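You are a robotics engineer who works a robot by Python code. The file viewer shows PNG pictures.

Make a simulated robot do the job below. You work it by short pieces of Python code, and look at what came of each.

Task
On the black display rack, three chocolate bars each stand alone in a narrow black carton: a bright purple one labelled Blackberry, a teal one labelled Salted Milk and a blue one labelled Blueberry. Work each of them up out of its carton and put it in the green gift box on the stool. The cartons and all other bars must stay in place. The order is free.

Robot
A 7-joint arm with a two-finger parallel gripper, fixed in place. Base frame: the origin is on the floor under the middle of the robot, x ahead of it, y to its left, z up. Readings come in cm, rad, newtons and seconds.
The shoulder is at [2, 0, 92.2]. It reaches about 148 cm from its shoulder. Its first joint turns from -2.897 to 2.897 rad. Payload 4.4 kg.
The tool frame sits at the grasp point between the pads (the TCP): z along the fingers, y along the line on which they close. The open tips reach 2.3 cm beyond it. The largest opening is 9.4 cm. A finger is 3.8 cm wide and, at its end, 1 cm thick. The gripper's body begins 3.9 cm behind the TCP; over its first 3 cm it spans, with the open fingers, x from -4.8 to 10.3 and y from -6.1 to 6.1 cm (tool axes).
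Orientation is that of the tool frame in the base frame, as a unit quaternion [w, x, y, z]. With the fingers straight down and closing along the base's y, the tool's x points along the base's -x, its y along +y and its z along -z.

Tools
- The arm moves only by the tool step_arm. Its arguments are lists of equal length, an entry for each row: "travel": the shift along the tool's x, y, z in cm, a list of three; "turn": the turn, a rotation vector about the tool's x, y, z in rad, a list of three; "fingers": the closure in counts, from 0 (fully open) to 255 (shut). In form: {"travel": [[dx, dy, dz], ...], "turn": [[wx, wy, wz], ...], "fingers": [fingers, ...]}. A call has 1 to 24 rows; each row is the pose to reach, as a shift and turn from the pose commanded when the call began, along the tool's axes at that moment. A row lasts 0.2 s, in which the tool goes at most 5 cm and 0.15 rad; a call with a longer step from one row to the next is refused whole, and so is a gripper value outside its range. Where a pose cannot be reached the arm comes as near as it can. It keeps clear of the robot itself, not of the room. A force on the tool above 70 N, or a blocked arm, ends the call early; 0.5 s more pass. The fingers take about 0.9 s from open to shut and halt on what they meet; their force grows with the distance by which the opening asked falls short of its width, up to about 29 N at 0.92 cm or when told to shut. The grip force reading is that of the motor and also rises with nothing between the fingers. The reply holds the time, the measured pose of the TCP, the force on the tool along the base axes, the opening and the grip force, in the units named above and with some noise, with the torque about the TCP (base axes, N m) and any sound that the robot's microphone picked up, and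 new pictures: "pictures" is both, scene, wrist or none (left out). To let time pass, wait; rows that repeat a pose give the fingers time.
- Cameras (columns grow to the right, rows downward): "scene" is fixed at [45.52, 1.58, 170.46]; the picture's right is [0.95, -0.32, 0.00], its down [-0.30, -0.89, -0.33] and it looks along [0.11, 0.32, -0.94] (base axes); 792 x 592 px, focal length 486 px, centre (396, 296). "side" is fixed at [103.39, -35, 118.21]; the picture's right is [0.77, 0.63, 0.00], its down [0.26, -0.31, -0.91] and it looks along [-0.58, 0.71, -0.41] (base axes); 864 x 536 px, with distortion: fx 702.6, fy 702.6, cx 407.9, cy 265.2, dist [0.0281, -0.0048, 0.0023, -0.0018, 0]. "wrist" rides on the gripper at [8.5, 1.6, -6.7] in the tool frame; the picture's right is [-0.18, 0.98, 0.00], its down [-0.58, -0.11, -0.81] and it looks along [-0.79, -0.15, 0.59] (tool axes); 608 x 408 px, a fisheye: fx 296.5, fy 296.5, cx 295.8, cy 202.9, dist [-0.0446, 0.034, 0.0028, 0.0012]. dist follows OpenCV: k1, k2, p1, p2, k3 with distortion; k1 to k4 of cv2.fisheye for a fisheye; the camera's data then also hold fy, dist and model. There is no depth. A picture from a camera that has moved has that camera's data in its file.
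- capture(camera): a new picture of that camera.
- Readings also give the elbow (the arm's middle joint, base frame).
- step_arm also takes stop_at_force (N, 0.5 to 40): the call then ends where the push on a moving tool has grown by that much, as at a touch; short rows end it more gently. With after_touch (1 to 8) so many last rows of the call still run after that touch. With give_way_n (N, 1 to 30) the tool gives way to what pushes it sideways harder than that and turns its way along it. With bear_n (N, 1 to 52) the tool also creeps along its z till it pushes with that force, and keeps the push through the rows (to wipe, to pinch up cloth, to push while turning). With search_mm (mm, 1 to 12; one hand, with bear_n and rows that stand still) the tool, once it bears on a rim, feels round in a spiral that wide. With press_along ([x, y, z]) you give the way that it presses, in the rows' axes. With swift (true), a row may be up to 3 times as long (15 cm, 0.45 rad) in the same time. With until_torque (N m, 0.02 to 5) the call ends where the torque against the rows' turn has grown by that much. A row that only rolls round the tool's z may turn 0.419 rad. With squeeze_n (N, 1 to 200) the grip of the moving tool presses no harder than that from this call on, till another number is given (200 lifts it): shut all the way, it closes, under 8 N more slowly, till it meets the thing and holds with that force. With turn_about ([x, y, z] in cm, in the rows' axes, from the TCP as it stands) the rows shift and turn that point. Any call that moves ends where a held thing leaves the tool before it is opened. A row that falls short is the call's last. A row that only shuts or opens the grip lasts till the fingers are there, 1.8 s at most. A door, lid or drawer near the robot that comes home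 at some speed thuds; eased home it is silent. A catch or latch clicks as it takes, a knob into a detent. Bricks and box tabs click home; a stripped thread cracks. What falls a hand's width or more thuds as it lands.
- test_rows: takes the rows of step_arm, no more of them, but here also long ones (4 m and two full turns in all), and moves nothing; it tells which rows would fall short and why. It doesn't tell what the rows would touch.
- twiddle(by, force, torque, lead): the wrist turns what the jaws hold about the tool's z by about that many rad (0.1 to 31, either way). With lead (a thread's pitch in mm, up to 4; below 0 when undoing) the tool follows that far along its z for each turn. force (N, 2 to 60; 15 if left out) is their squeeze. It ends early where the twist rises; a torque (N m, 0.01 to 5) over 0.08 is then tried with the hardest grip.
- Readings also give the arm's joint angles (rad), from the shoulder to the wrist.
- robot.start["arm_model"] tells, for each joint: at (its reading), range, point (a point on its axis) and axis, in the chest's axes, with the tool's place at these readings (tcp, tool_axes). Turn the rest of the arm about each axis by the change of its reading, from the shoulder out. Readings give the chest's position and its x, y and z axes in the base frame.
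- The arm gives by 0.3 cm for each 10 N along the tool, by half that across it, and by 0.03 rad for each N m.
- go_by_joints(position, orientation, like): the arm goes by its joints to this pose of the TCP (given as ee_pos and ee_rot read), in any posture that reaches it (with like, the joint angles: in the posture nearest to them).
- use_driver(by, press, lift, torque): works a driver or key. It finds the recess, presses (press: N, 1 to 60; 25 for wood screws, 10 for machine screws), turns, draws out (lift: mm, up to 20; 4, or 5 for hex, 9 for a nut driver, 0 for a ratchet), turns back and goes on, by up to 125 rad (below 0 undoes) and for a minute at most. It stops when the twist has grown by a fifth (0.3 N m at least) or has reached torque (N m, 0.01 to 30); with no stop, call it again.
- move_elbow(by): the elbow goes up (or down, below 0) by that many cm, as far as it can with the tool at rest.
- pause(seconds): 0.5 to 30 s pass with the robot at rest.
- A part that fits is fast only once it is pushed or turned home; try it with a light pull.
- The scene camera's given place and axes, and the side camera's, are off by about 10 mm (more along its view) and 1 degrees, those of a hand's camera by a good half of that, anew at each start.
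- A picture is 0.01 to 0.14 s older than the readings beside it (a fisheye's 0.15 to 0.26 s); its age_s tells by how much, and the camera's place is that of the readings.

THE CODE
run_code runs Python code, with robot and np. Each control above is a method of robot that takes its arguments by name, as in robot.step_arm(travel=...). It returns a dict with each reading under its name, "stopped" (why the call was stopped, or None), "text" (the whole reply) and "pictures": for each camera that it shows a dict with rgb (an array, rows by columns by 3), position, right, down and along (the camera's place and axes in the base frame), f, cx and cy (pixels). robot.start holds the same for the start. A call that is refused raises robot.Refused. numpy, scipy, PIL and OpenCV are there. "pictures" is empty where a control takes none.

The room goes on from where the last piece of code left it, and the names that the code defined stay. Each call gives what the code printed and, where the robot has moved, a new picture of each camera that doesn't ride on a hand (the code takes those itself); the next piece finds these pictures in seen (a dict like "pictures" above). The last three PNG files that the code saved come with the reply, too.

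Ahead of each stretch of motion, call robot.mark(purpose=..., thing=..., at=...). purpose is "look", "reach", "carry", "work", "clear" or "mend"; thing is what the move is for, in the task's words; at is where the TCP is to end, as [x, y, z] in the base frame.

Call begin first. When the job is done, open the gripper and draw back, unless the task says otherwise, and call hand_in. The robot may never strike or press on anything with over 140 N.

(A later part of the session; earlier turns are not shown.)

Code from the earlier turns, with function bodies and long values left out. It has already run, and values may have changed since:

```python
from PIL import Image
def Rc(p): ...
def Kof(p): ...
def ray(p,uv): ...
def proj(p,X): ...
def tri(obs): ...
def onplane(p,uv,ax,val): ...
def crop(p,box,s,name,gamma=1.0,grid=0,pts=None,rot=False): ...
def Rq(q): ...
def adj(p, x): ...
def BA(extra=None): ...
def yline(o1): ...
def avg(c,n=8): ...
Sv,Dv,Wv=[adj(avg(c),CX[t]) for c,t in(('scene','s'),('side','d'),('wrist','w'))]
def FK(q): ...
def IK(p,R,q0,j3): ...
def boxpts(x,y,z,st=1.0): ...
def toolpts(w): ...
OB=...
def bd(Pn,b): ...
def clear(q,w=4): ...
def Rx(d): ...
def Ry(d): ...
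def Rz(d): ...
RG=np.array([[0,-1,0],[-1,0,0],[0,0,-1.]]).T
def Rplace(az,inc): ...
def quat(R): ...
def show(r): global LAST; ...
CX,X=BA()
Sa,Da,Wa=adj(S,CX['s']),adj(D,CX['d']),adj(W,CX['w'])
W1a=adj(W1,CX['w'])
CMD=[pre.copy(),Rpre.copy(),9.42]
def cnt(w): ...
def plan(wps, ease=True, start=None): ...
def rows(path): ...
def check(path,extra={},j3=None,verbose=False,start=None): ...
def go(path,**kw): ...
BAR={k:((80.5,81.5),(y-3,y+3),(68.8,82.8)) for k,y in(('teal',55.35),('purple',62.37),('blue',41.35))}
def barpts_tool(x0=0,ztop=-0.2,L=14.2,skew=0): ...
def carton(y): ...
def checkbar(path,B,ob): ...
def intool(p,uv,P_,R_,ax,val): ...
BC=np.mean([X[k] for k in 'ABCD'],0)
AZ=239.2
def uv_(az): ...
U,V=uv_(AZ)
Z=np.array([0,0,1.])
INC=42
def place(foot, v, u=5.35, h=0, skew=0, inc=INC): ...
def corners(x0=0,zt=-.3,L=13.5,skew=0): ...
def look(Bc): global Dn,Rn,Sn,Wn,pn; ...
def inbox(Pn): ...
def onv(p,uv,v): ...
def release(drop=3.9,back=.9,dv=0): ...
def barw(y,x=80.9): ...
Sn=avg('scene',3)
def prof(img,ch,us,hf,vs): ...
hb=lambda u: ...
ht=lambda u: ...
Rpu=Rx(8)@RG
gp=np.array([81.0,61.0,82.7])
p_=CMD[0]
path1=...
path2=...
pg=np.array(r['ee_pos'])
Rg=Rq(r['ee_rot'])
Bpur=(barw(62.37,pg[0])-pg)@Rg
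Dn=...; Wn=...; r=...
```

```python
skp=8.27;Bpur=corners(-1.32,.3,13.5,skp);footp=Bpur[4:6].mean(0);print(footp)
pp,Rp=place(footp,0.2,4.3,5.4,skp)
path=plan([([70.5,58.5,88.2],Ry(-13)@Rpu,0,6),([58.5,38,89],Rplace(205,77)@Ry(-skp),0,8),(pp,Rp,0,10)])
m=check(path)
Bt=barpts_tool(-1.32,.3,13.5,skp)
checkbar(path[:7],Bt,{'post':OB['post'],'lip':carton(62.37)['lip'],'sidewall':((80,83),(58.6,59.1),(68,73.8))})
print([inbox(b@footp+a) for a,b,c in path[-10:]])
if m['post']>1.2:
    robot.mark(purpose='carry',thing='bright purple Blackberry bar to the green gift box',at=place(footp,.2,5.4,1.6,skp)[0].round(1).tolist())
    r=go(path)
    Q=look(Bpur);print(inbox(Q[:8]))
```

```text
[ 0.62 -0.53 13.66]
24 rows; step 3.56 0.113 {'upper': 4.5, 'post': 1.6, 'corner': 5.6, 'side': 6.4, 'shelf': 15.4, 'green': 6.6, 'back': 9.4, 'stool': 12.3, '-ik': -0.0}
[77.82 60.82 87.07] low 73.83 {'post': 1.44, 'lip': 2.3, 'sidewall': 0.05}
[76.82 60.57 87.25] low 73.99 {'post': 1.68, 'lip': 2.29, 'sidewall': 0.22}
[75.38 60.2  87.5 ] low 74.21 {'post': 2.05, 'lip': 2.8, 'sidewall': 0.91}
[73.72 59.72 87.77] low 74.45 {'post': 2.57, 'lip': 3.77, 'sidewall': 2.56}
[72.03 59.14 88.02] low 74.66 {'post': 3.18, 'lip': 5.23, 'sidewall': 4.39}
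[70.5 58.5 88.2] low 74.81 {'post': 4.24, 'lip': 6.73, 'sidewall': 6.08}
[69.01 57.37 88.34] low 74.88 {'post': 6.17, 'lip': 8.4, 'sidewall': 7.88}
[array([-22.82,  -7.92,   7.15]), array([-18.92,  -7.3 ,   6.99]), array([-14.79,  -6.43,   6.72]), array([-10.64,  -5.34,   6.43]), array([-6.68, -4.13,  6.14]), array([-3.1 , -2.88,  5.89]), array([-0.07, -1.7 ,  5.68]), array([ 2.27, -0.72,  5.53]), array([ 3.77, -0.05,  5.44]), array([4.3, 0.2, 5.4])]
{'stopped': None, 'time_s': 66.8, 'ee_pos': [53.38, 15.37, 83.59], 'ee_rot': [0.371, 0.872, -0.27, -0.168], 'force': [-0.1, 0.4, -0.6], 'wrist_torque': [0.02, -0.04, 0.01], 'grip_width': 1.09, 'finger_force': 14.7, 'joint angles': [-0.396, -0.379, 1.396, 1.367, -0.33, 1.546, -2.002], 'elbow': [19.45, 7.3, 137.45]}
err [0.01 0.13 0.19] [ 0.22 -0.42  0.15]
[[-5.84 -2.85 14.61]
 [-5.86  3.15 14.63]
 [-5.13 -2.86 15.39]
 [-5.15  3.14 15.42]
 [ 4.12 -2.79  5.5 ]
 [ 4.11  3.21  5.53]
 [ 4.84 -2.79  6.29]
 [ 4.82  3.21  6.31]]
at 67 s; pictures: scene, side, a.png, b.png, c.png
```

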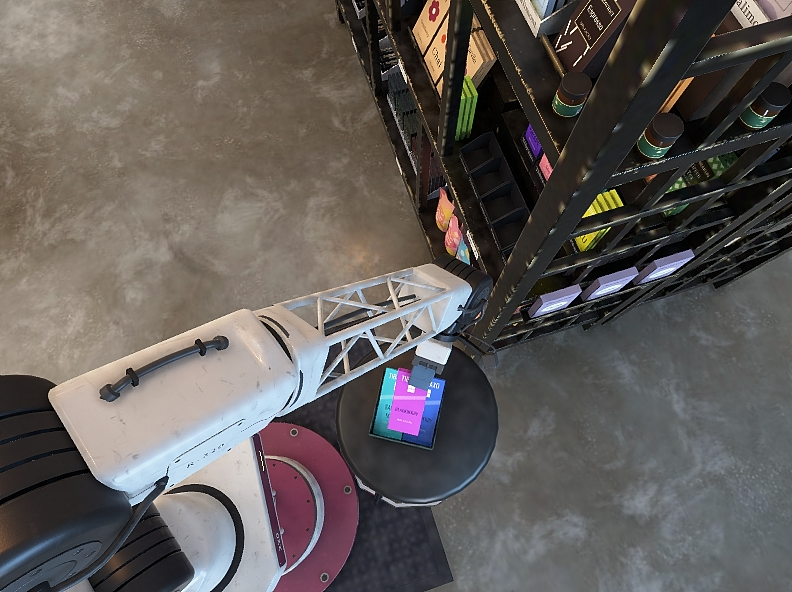

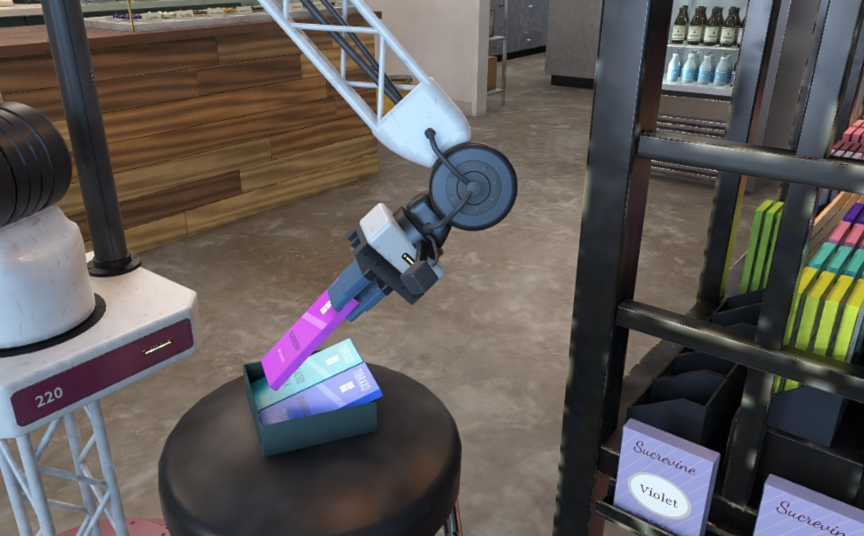

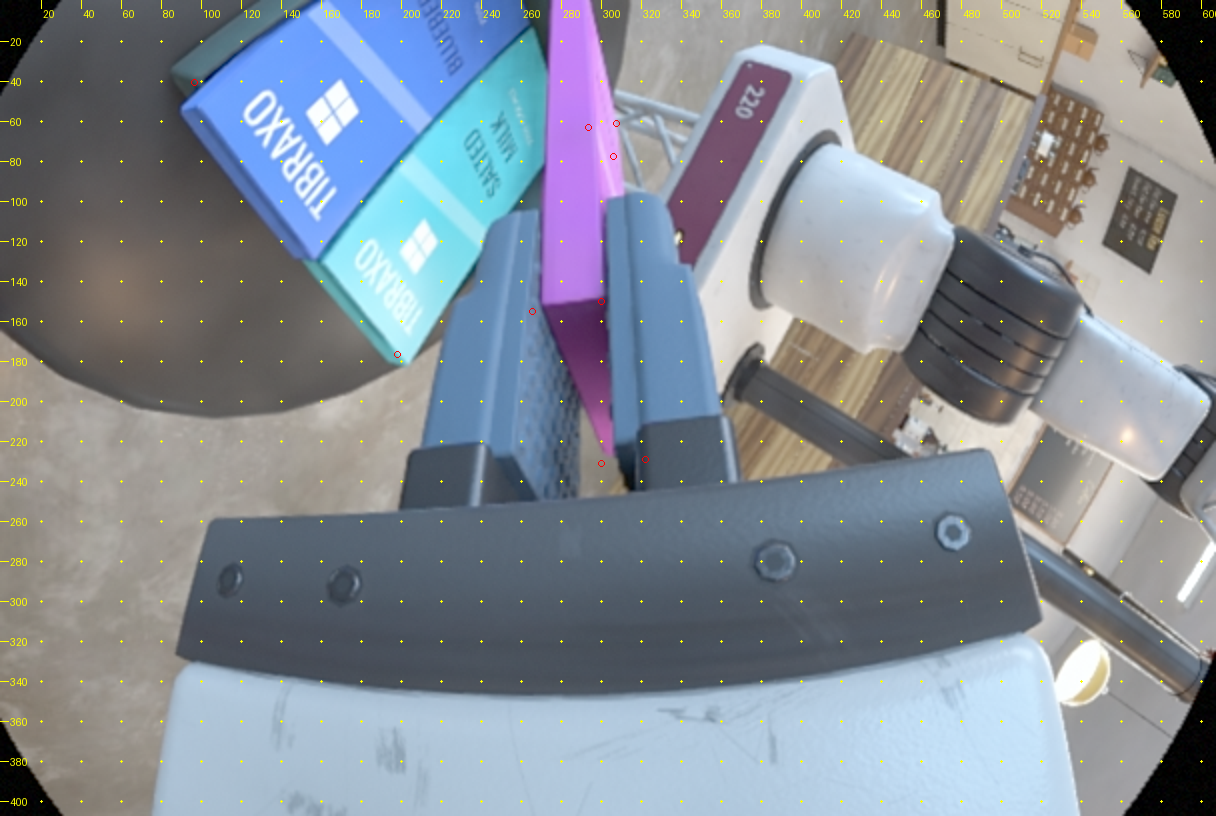

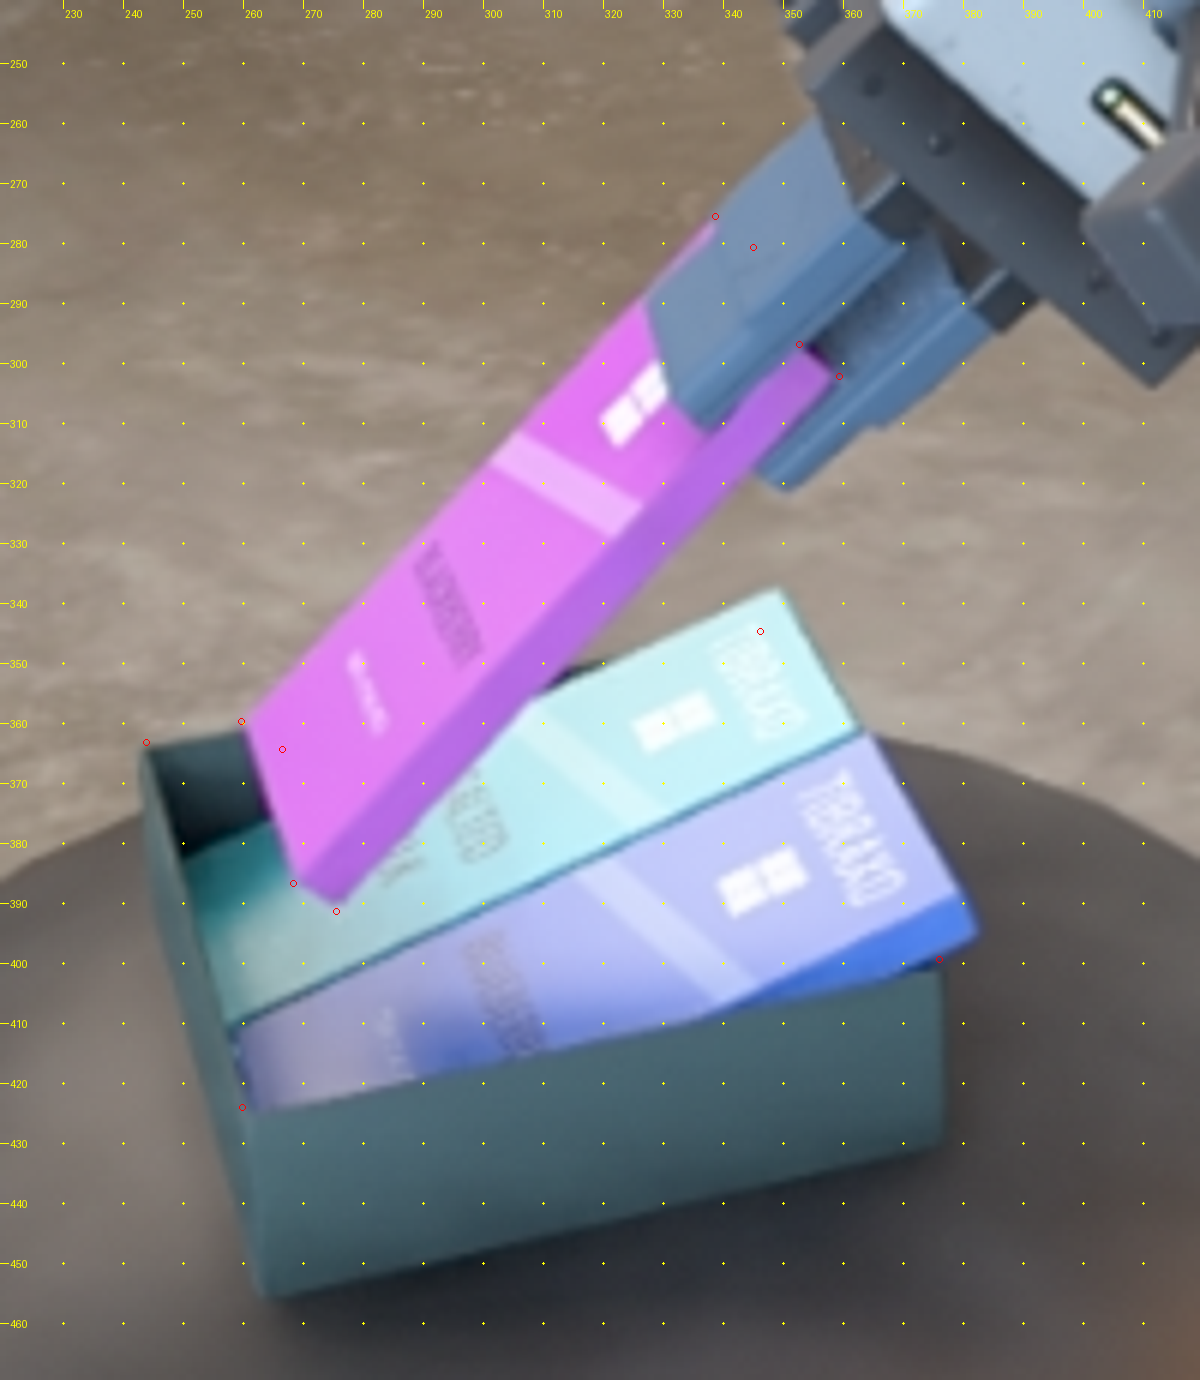

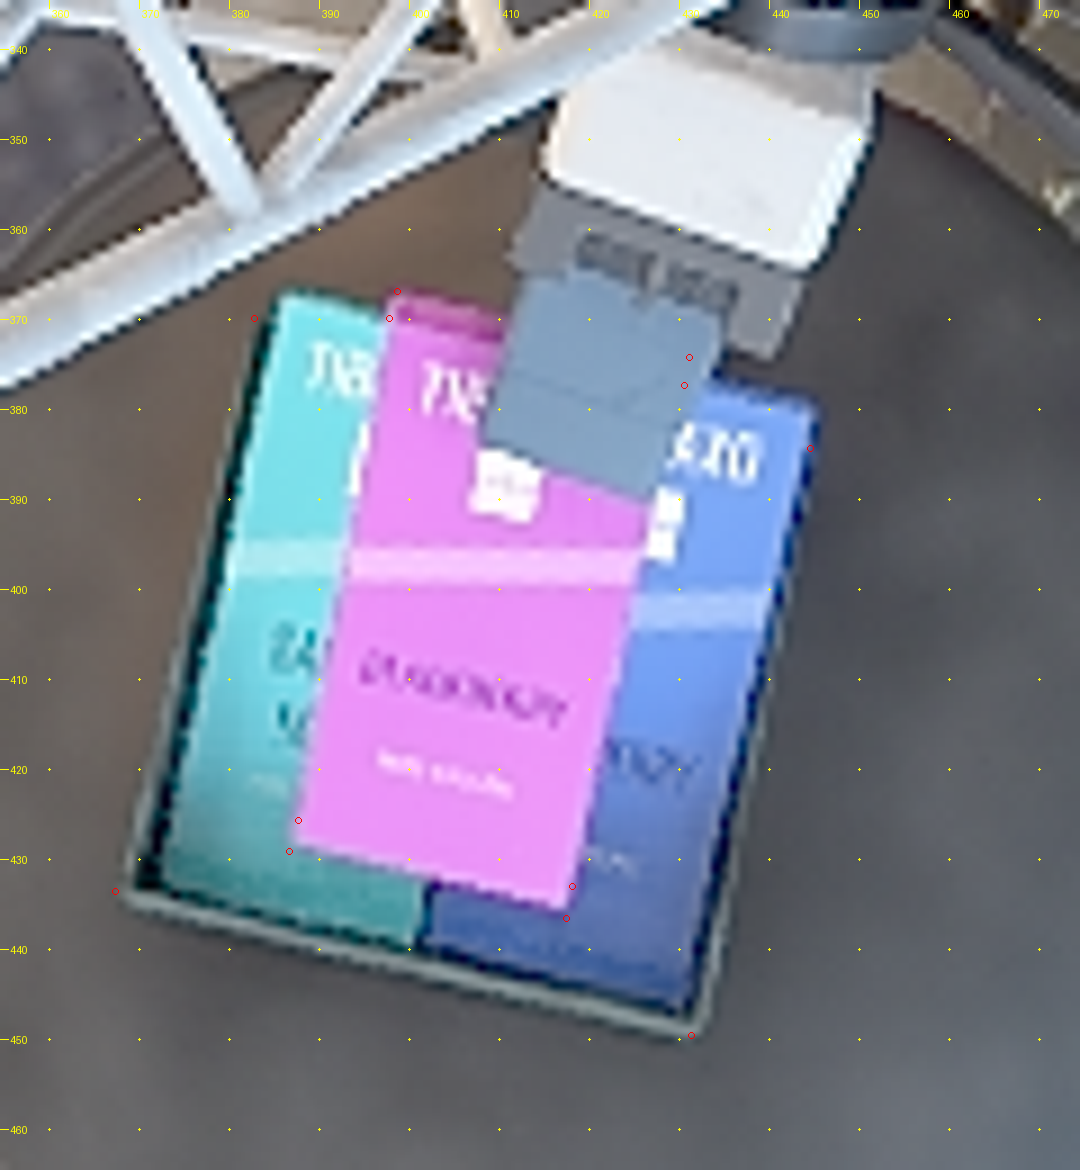

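```python
path=plan([(*place(footp,.2,4.7,3.6,skp),0,3),(*place(footp,.2,5.55,1.5,skp),0,6)])
check(path)
r=go(path,stop_at_force=3)
Q=look(Bpur);print(inbox(Q[:8]))
for s,d in(((385.7,366.7),(349.5,337.3)),((445.7,379.7),(379,388.3))):
    t=tri([(Sa,s),(Da,d)]);print(inbox(t[0]),t[1])
```

```text
9 rows; step 0.78 0.0 {'upper': 17.7, 'post': 37.6, 'corner': 7.2, 'side': 7.8, 'shelf': 20.5, 'green': 43.0, 'back': 23.7, 'stool': 8.4, '-ik': -0.0}
{'stopped': None, 'time_s': 69.4, 'ee_pos': [52.82, 14.15, 79.53], 'ee_rot': [0.374, 0.872, -0.268, -0.17], 'force': [-0.2, 0.1, -0.6], 'wrist_torque': [-0.03, -0.04, 0.01], 'grip_width': 1.09, 'finger_force': 13.7, 'joint angles': [-0.384, -0.361, 1.436, 1.363, -0.34, 1.499, -1.991], 'elbow': [20.7, 7.55, 135.79]}
err [ 0.09 -0.01  0.03] [ 0.02 -0.04  0.33]
[[-4.49 -2.71 10.56]
 [-4.53  3.29 10.57]
 [-3.78 -2.71 11.35]
 [-3.82  3.29 11.35]
 [ 5.53 -2.65  1.52]
 [ 5.5   3.35  1.52]
 [ 6.24 -2.65  2.31]
 [ 6.21  3.35  2.31]]
[-6.87 -5.89  5.23] [0.09, 0.09]
[-6.98  6.34  5.28] [0.16, 0.16]
at 70 s; pictures: scene, side, a.png, b.png, c.png
```

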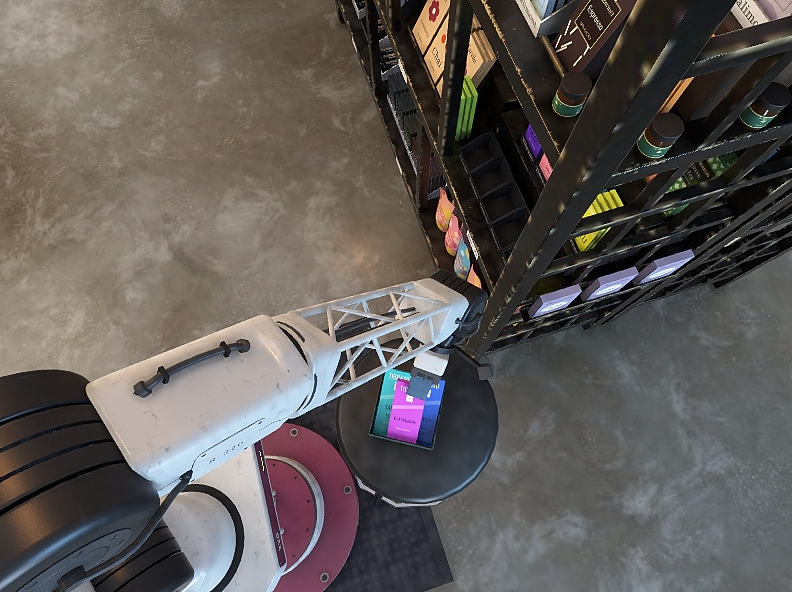

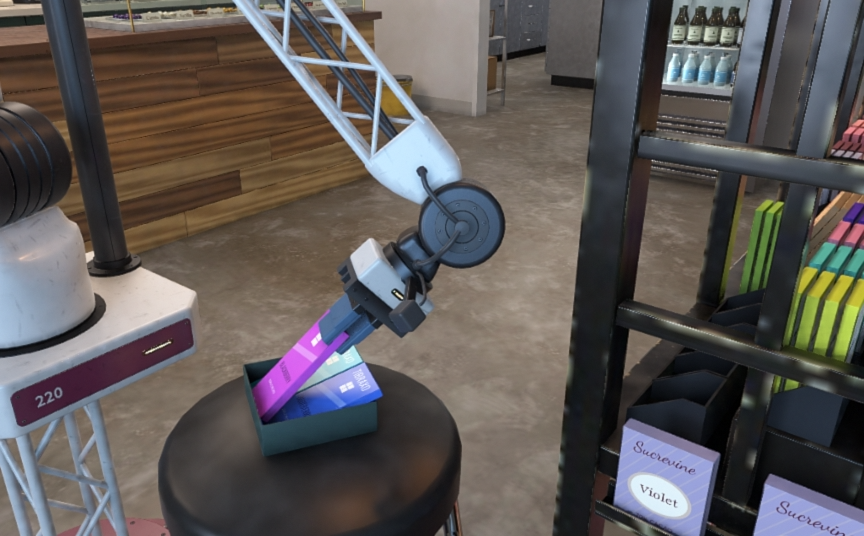

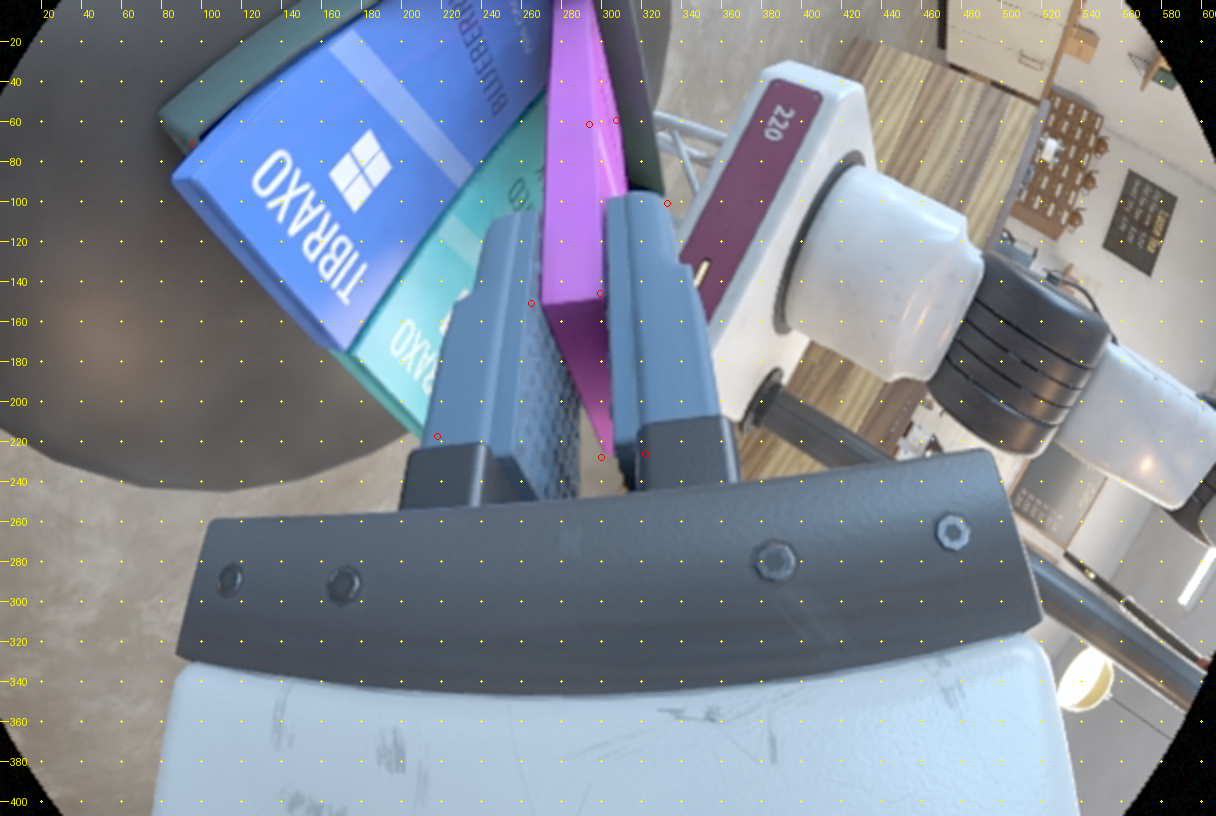

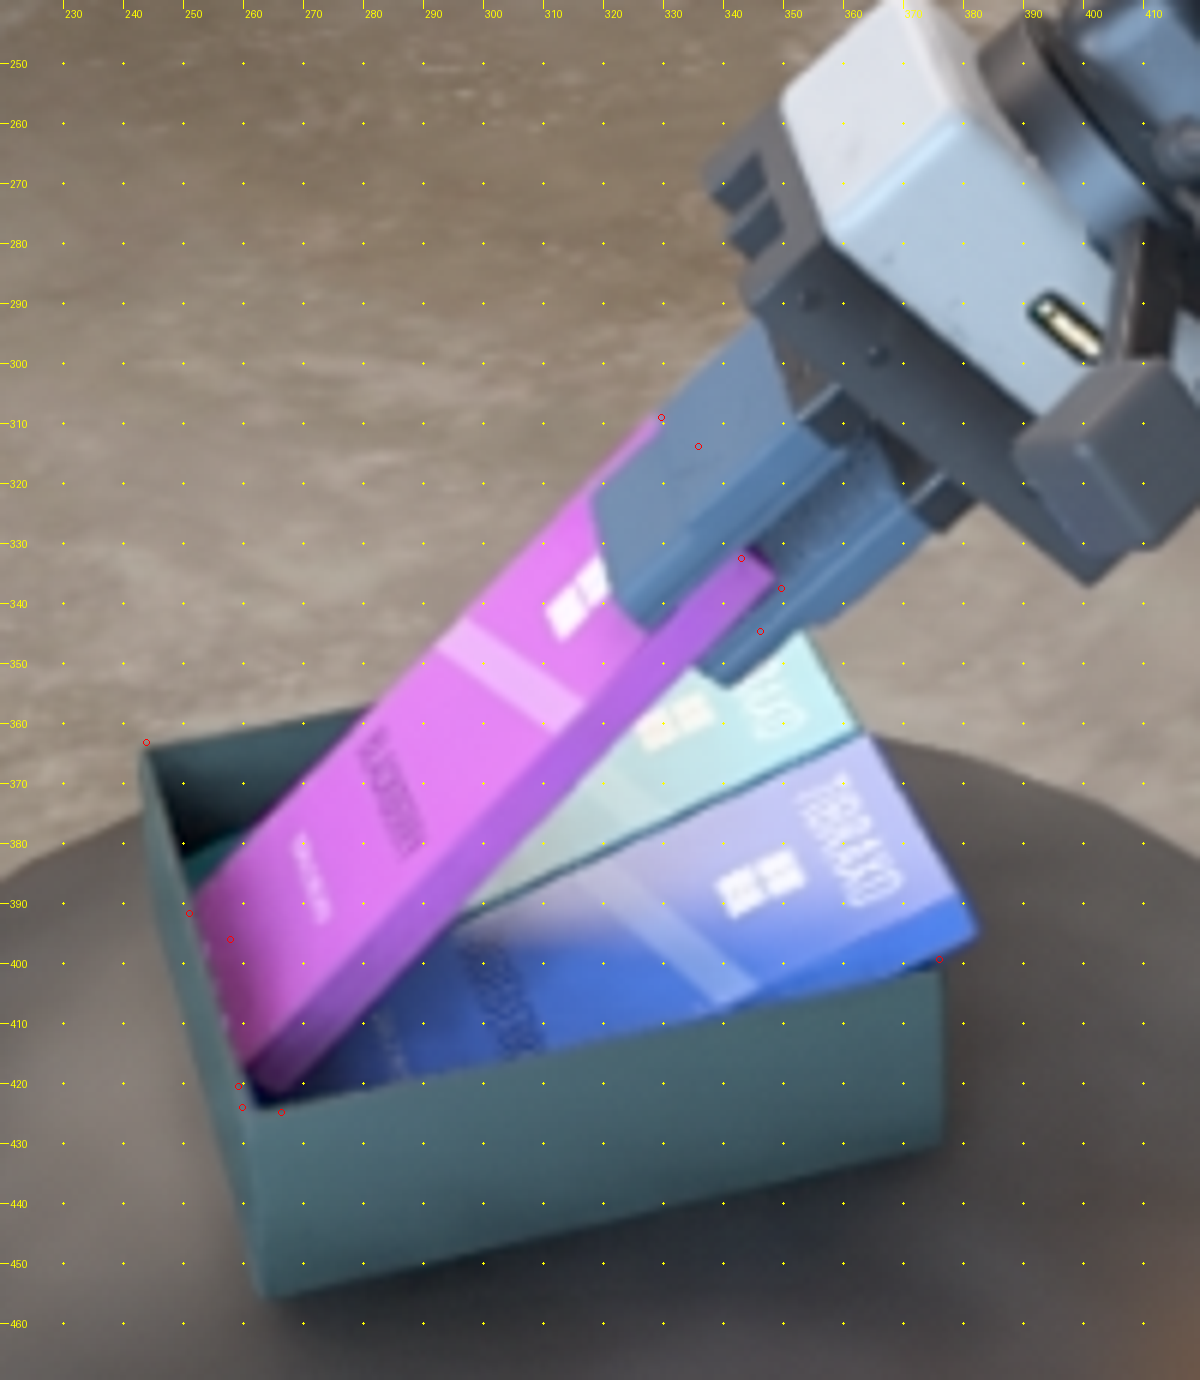

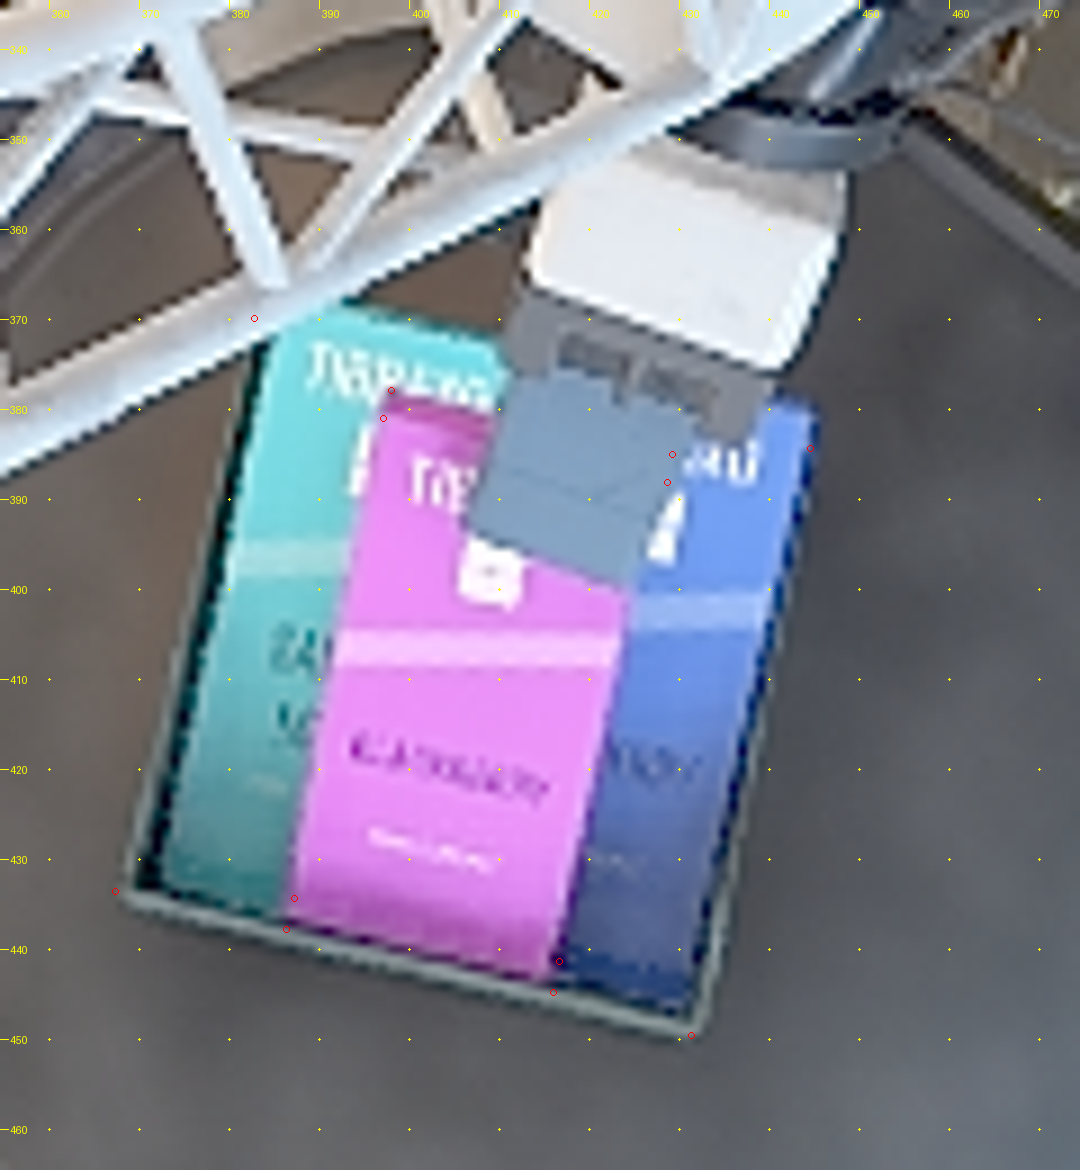

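```python
Rbar=Rplace(AZ,INC)
c_=Rbar.T@(BC+U*-6.98+V*3+Z*5.28-pn)
tip=max((Rbar.T@Rn@np.array([x,0,2.3]))[2] for x in(-1.9,1.9))
back=tip-c_[2]+.5;drop=-c_[1]-2.6+.4;print(c_,tip,back,drop)
path=release(drop,back,0)
# flow on into the retreat
p,R,_=CMD;first=(p,R,2.4)
path=[first]+plan([(p+Rbar@[0,-drop*.3,-.15*back],R,3.8,3),(p+Rbar@[0,-drop*.55,-.85*back],R,4.8,2),(p+Rbar@[0,-drop,-back],R,5.2,4),(p+Rbar@[0,-drop-.3,-back-2],R,5.4,3),(np.array([52.5,27,90.]),Rplace(230,55),9.42,8)],start=first)
m=check(path)
robot.mark(purpose='clear',thing='bright purple Blackberry bar, laid in the gift box',at=path[-1][0].round(1).tolist())
if m['corner']>2.5 and 0.8<back<1.7:
    r=go(path)
    Q=look(corners()[:0])
```

```text
[ 1.36 -6.1   1.81] 2.5423873440151143 1.2291468735453084 3.9047391423411293
21 rows; step 2.52 0.048 {'upper': 13.1, 'post': 30.2, 'corner': 4.7, 'side': 5.5, 'shelf': 16.9, 'green': 37.5, 'back': 20.6, 'stool': 4.7, '-ik': -0.0}
{'stopped': None, 'time_s': 74.6, 'ee_pos': [52.52, 26.95, 90.11], 'ee_rot': [0.284, 0.897, -0.325, -0.1], 'force': [-0.1, -0.4, 0.1], 'wrist_torque': [-0.02, 0.02, 0.0], 'grip_width': 9.28, 'finger_force': 0.0, 'joint angles': [-0.548, -0.456, 1.365, 1.333, -0.19, 1.487, -1.824], 'elbow': [14.66, 7.83, 139.59]}
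err [ 0.02 -0.05  0.11] [-0.21 -0.21  0.26]
at 75 s; pictures: scene, side, a.png, b.png, c.png
```

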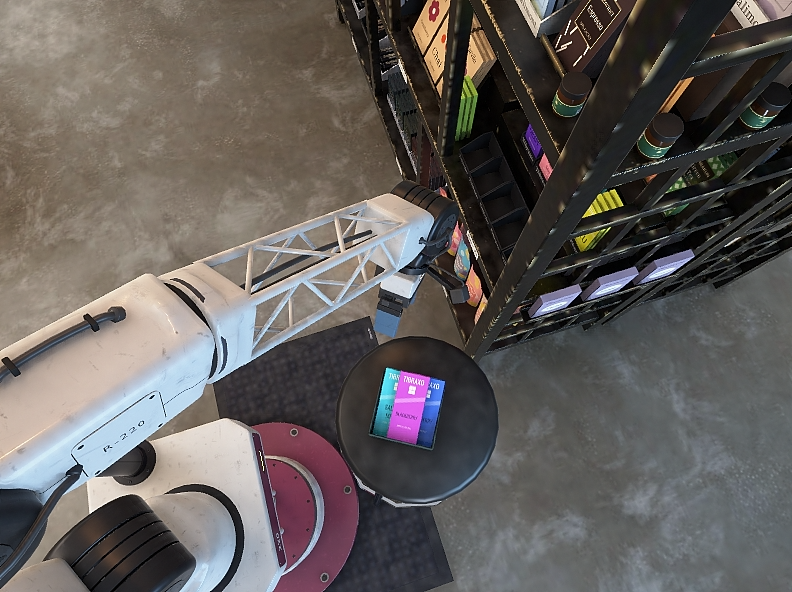

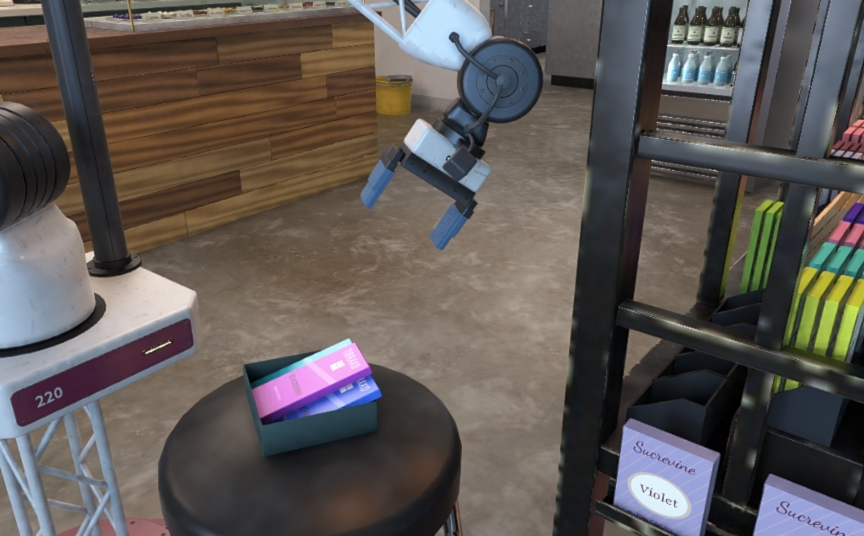

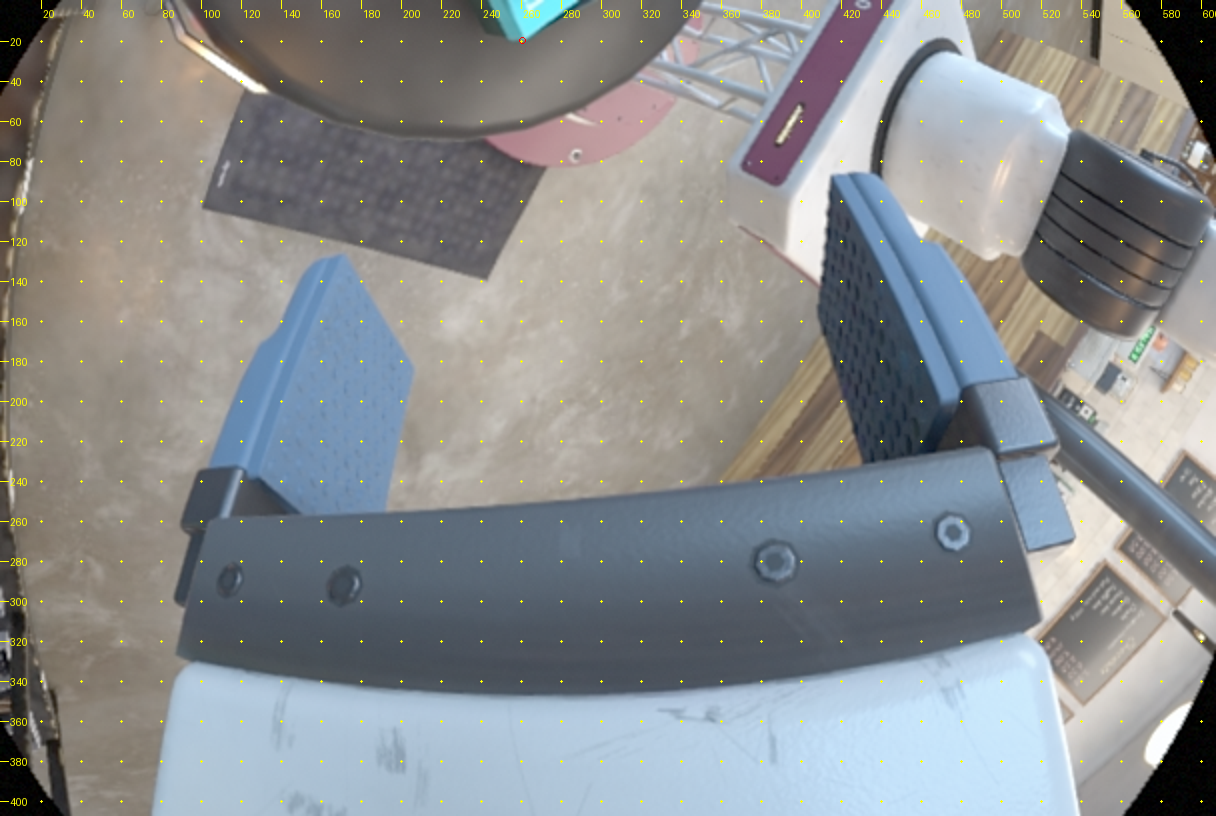

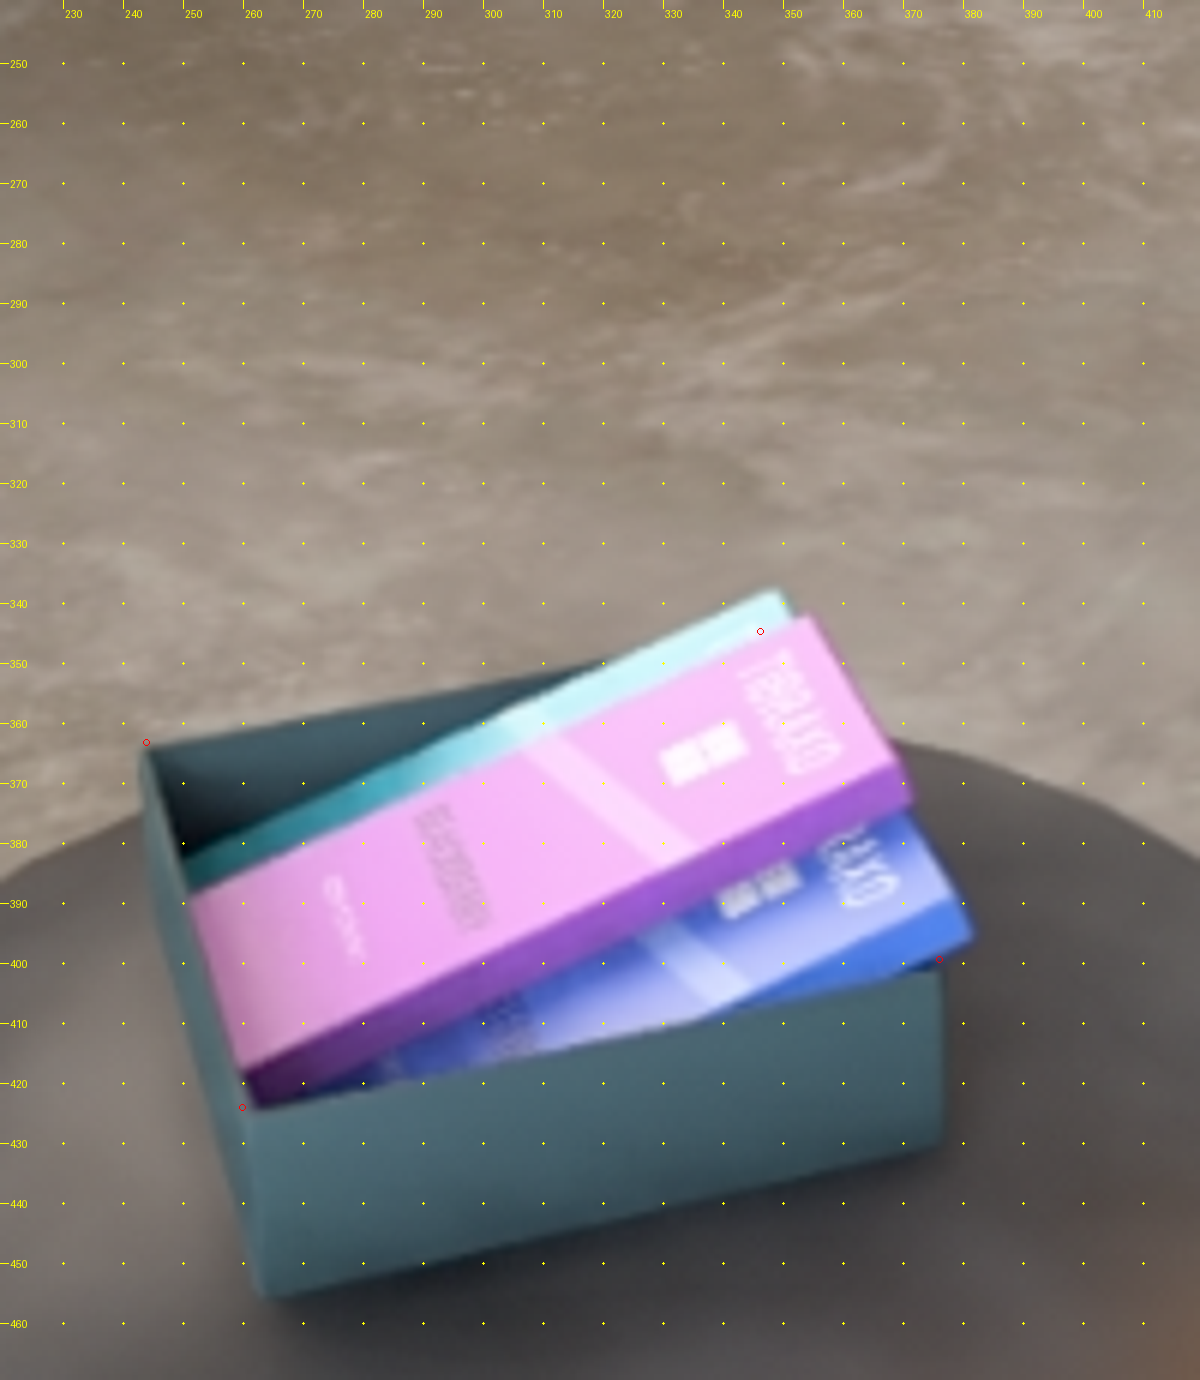

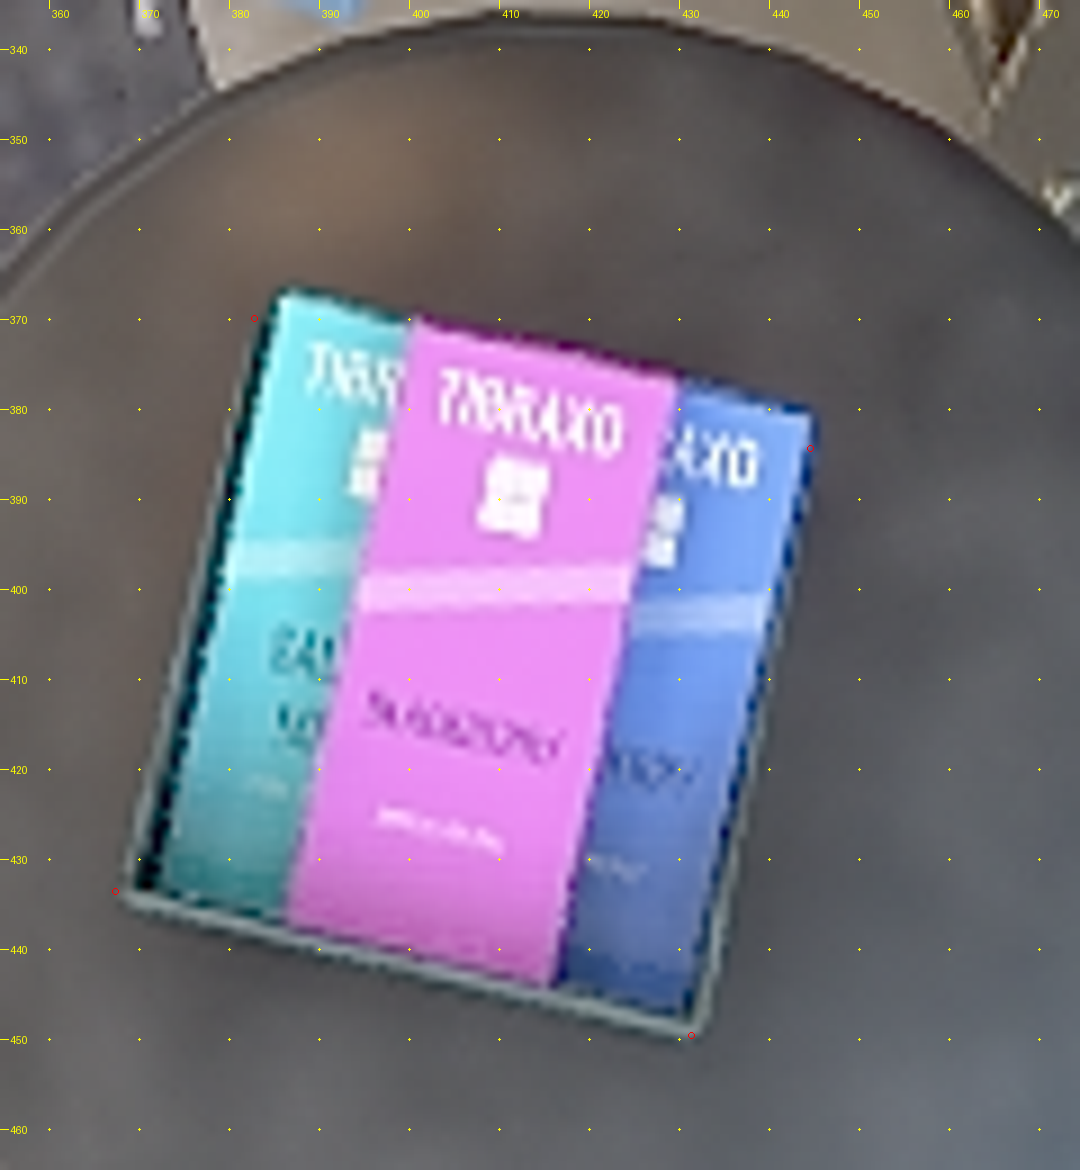

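```python
def pair(a,b,box,s,name):
    crop(a,box,s,'t1.jpg',.45,10);crop(b,box,s,'t2.jpg',.45,10)
    Image.fromarray(np.hstack([np.array(Image.open('t1.jpg')),np.array(Image.open('t2.jpg'))])).save(name)
pair(Sv,Sn,(440,60,600,280),4,'a.png');pair(Dv,Dn,(610,180,864,460),3,'b.png')
c=[inbox(tri([(Sa,s),(Da,d)])[0]) for s,d in(((400.5,369.7),(354.5,341.5)),((430.3,376.7),(368.7,366)),((415.7,444.3),(259.7,418)),((385.7,437.3),(251,389.5)))]
print(np.array(c),np.mean(c,0)-[.15,0,.52])
```

```text
[[-6.74 -2.81  6.33]
 [-6.71  3.22  6.39]
 [ 6.13  3.26  2.57]
 [ 6.21 -2.78  2.53]] [-0.43  0.22  3.93]
at 75 s; pictures: a.png, b.png
```

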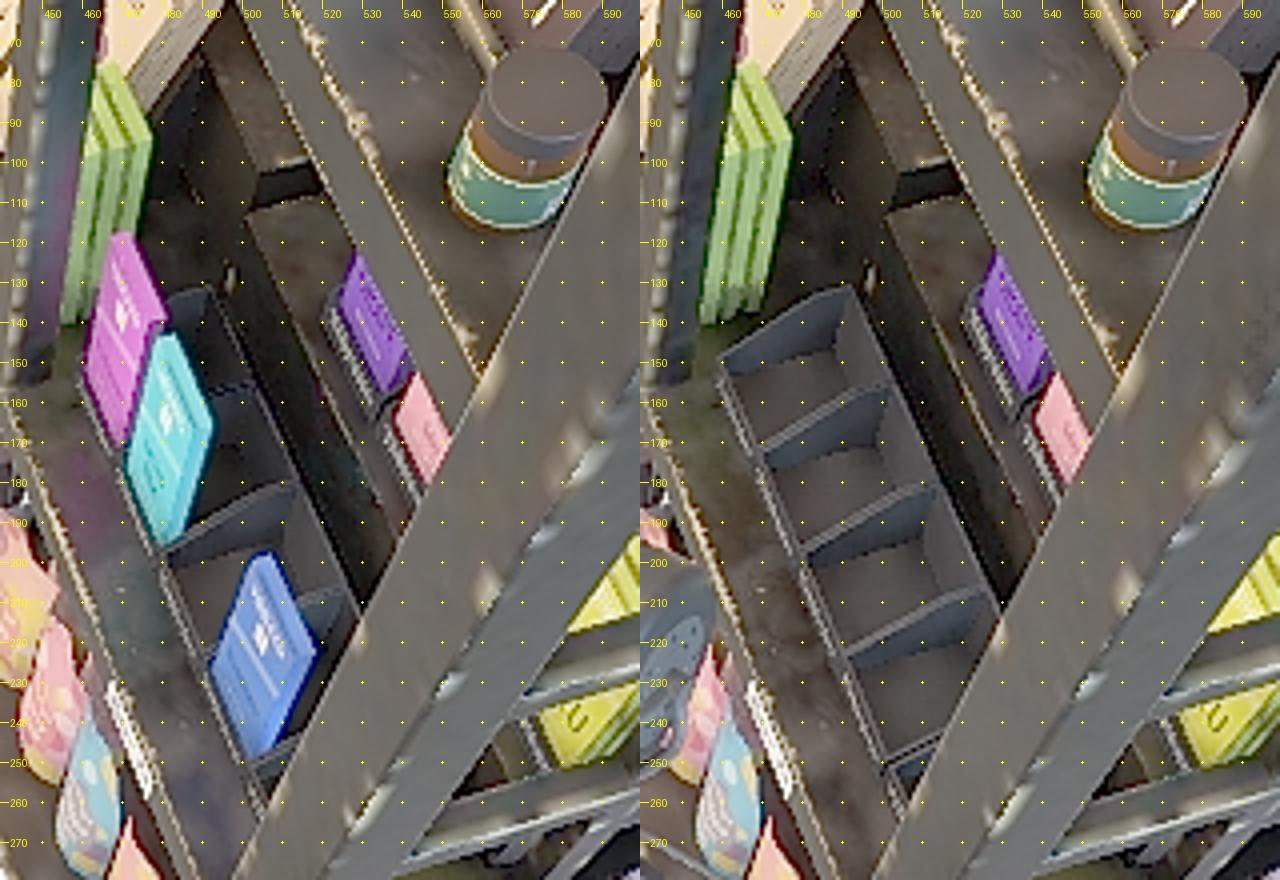

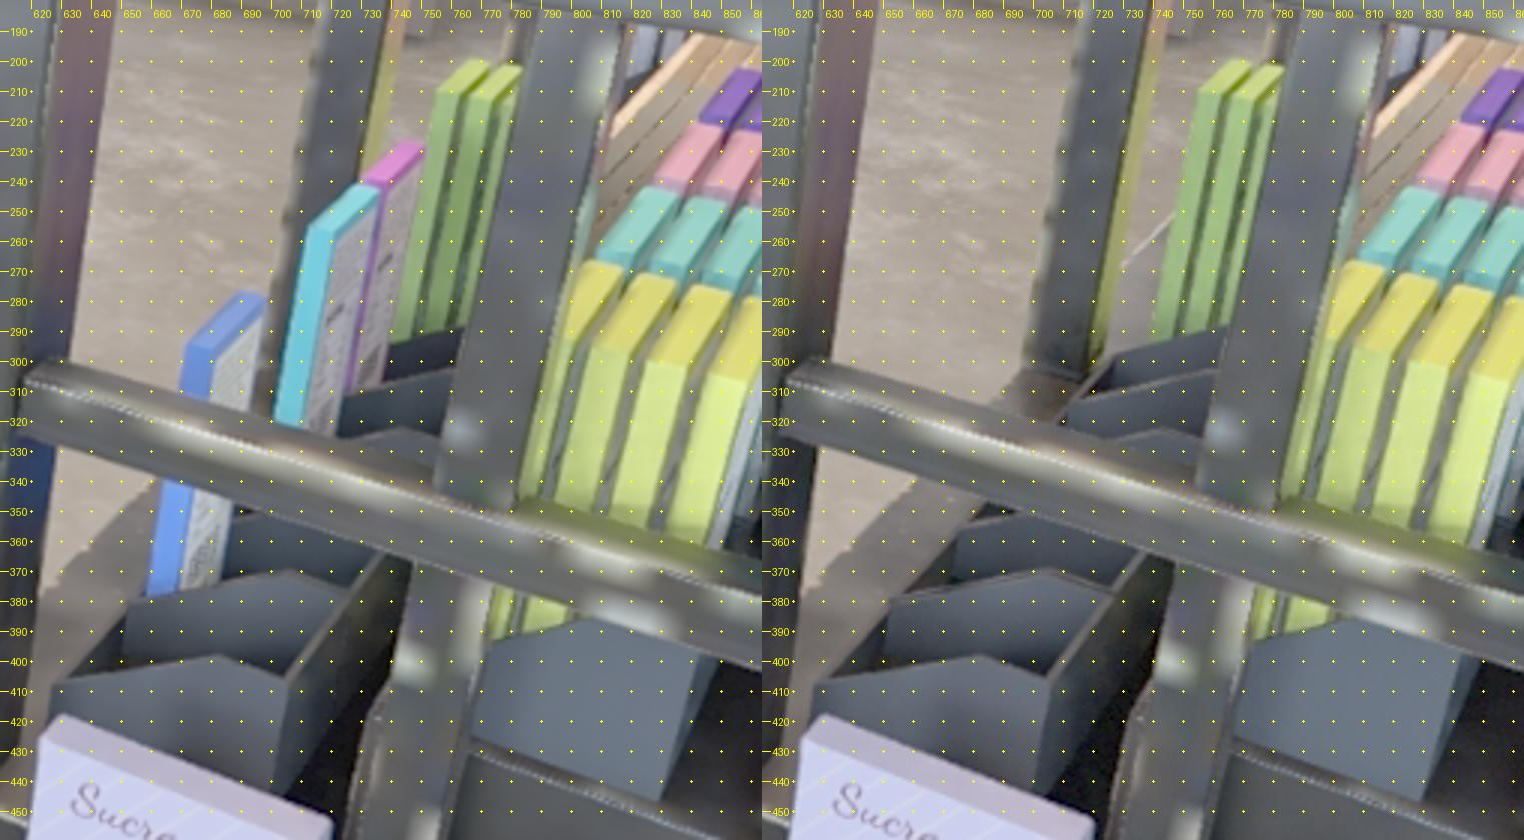

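Request:
hand_in()

```text
Handed in.
```

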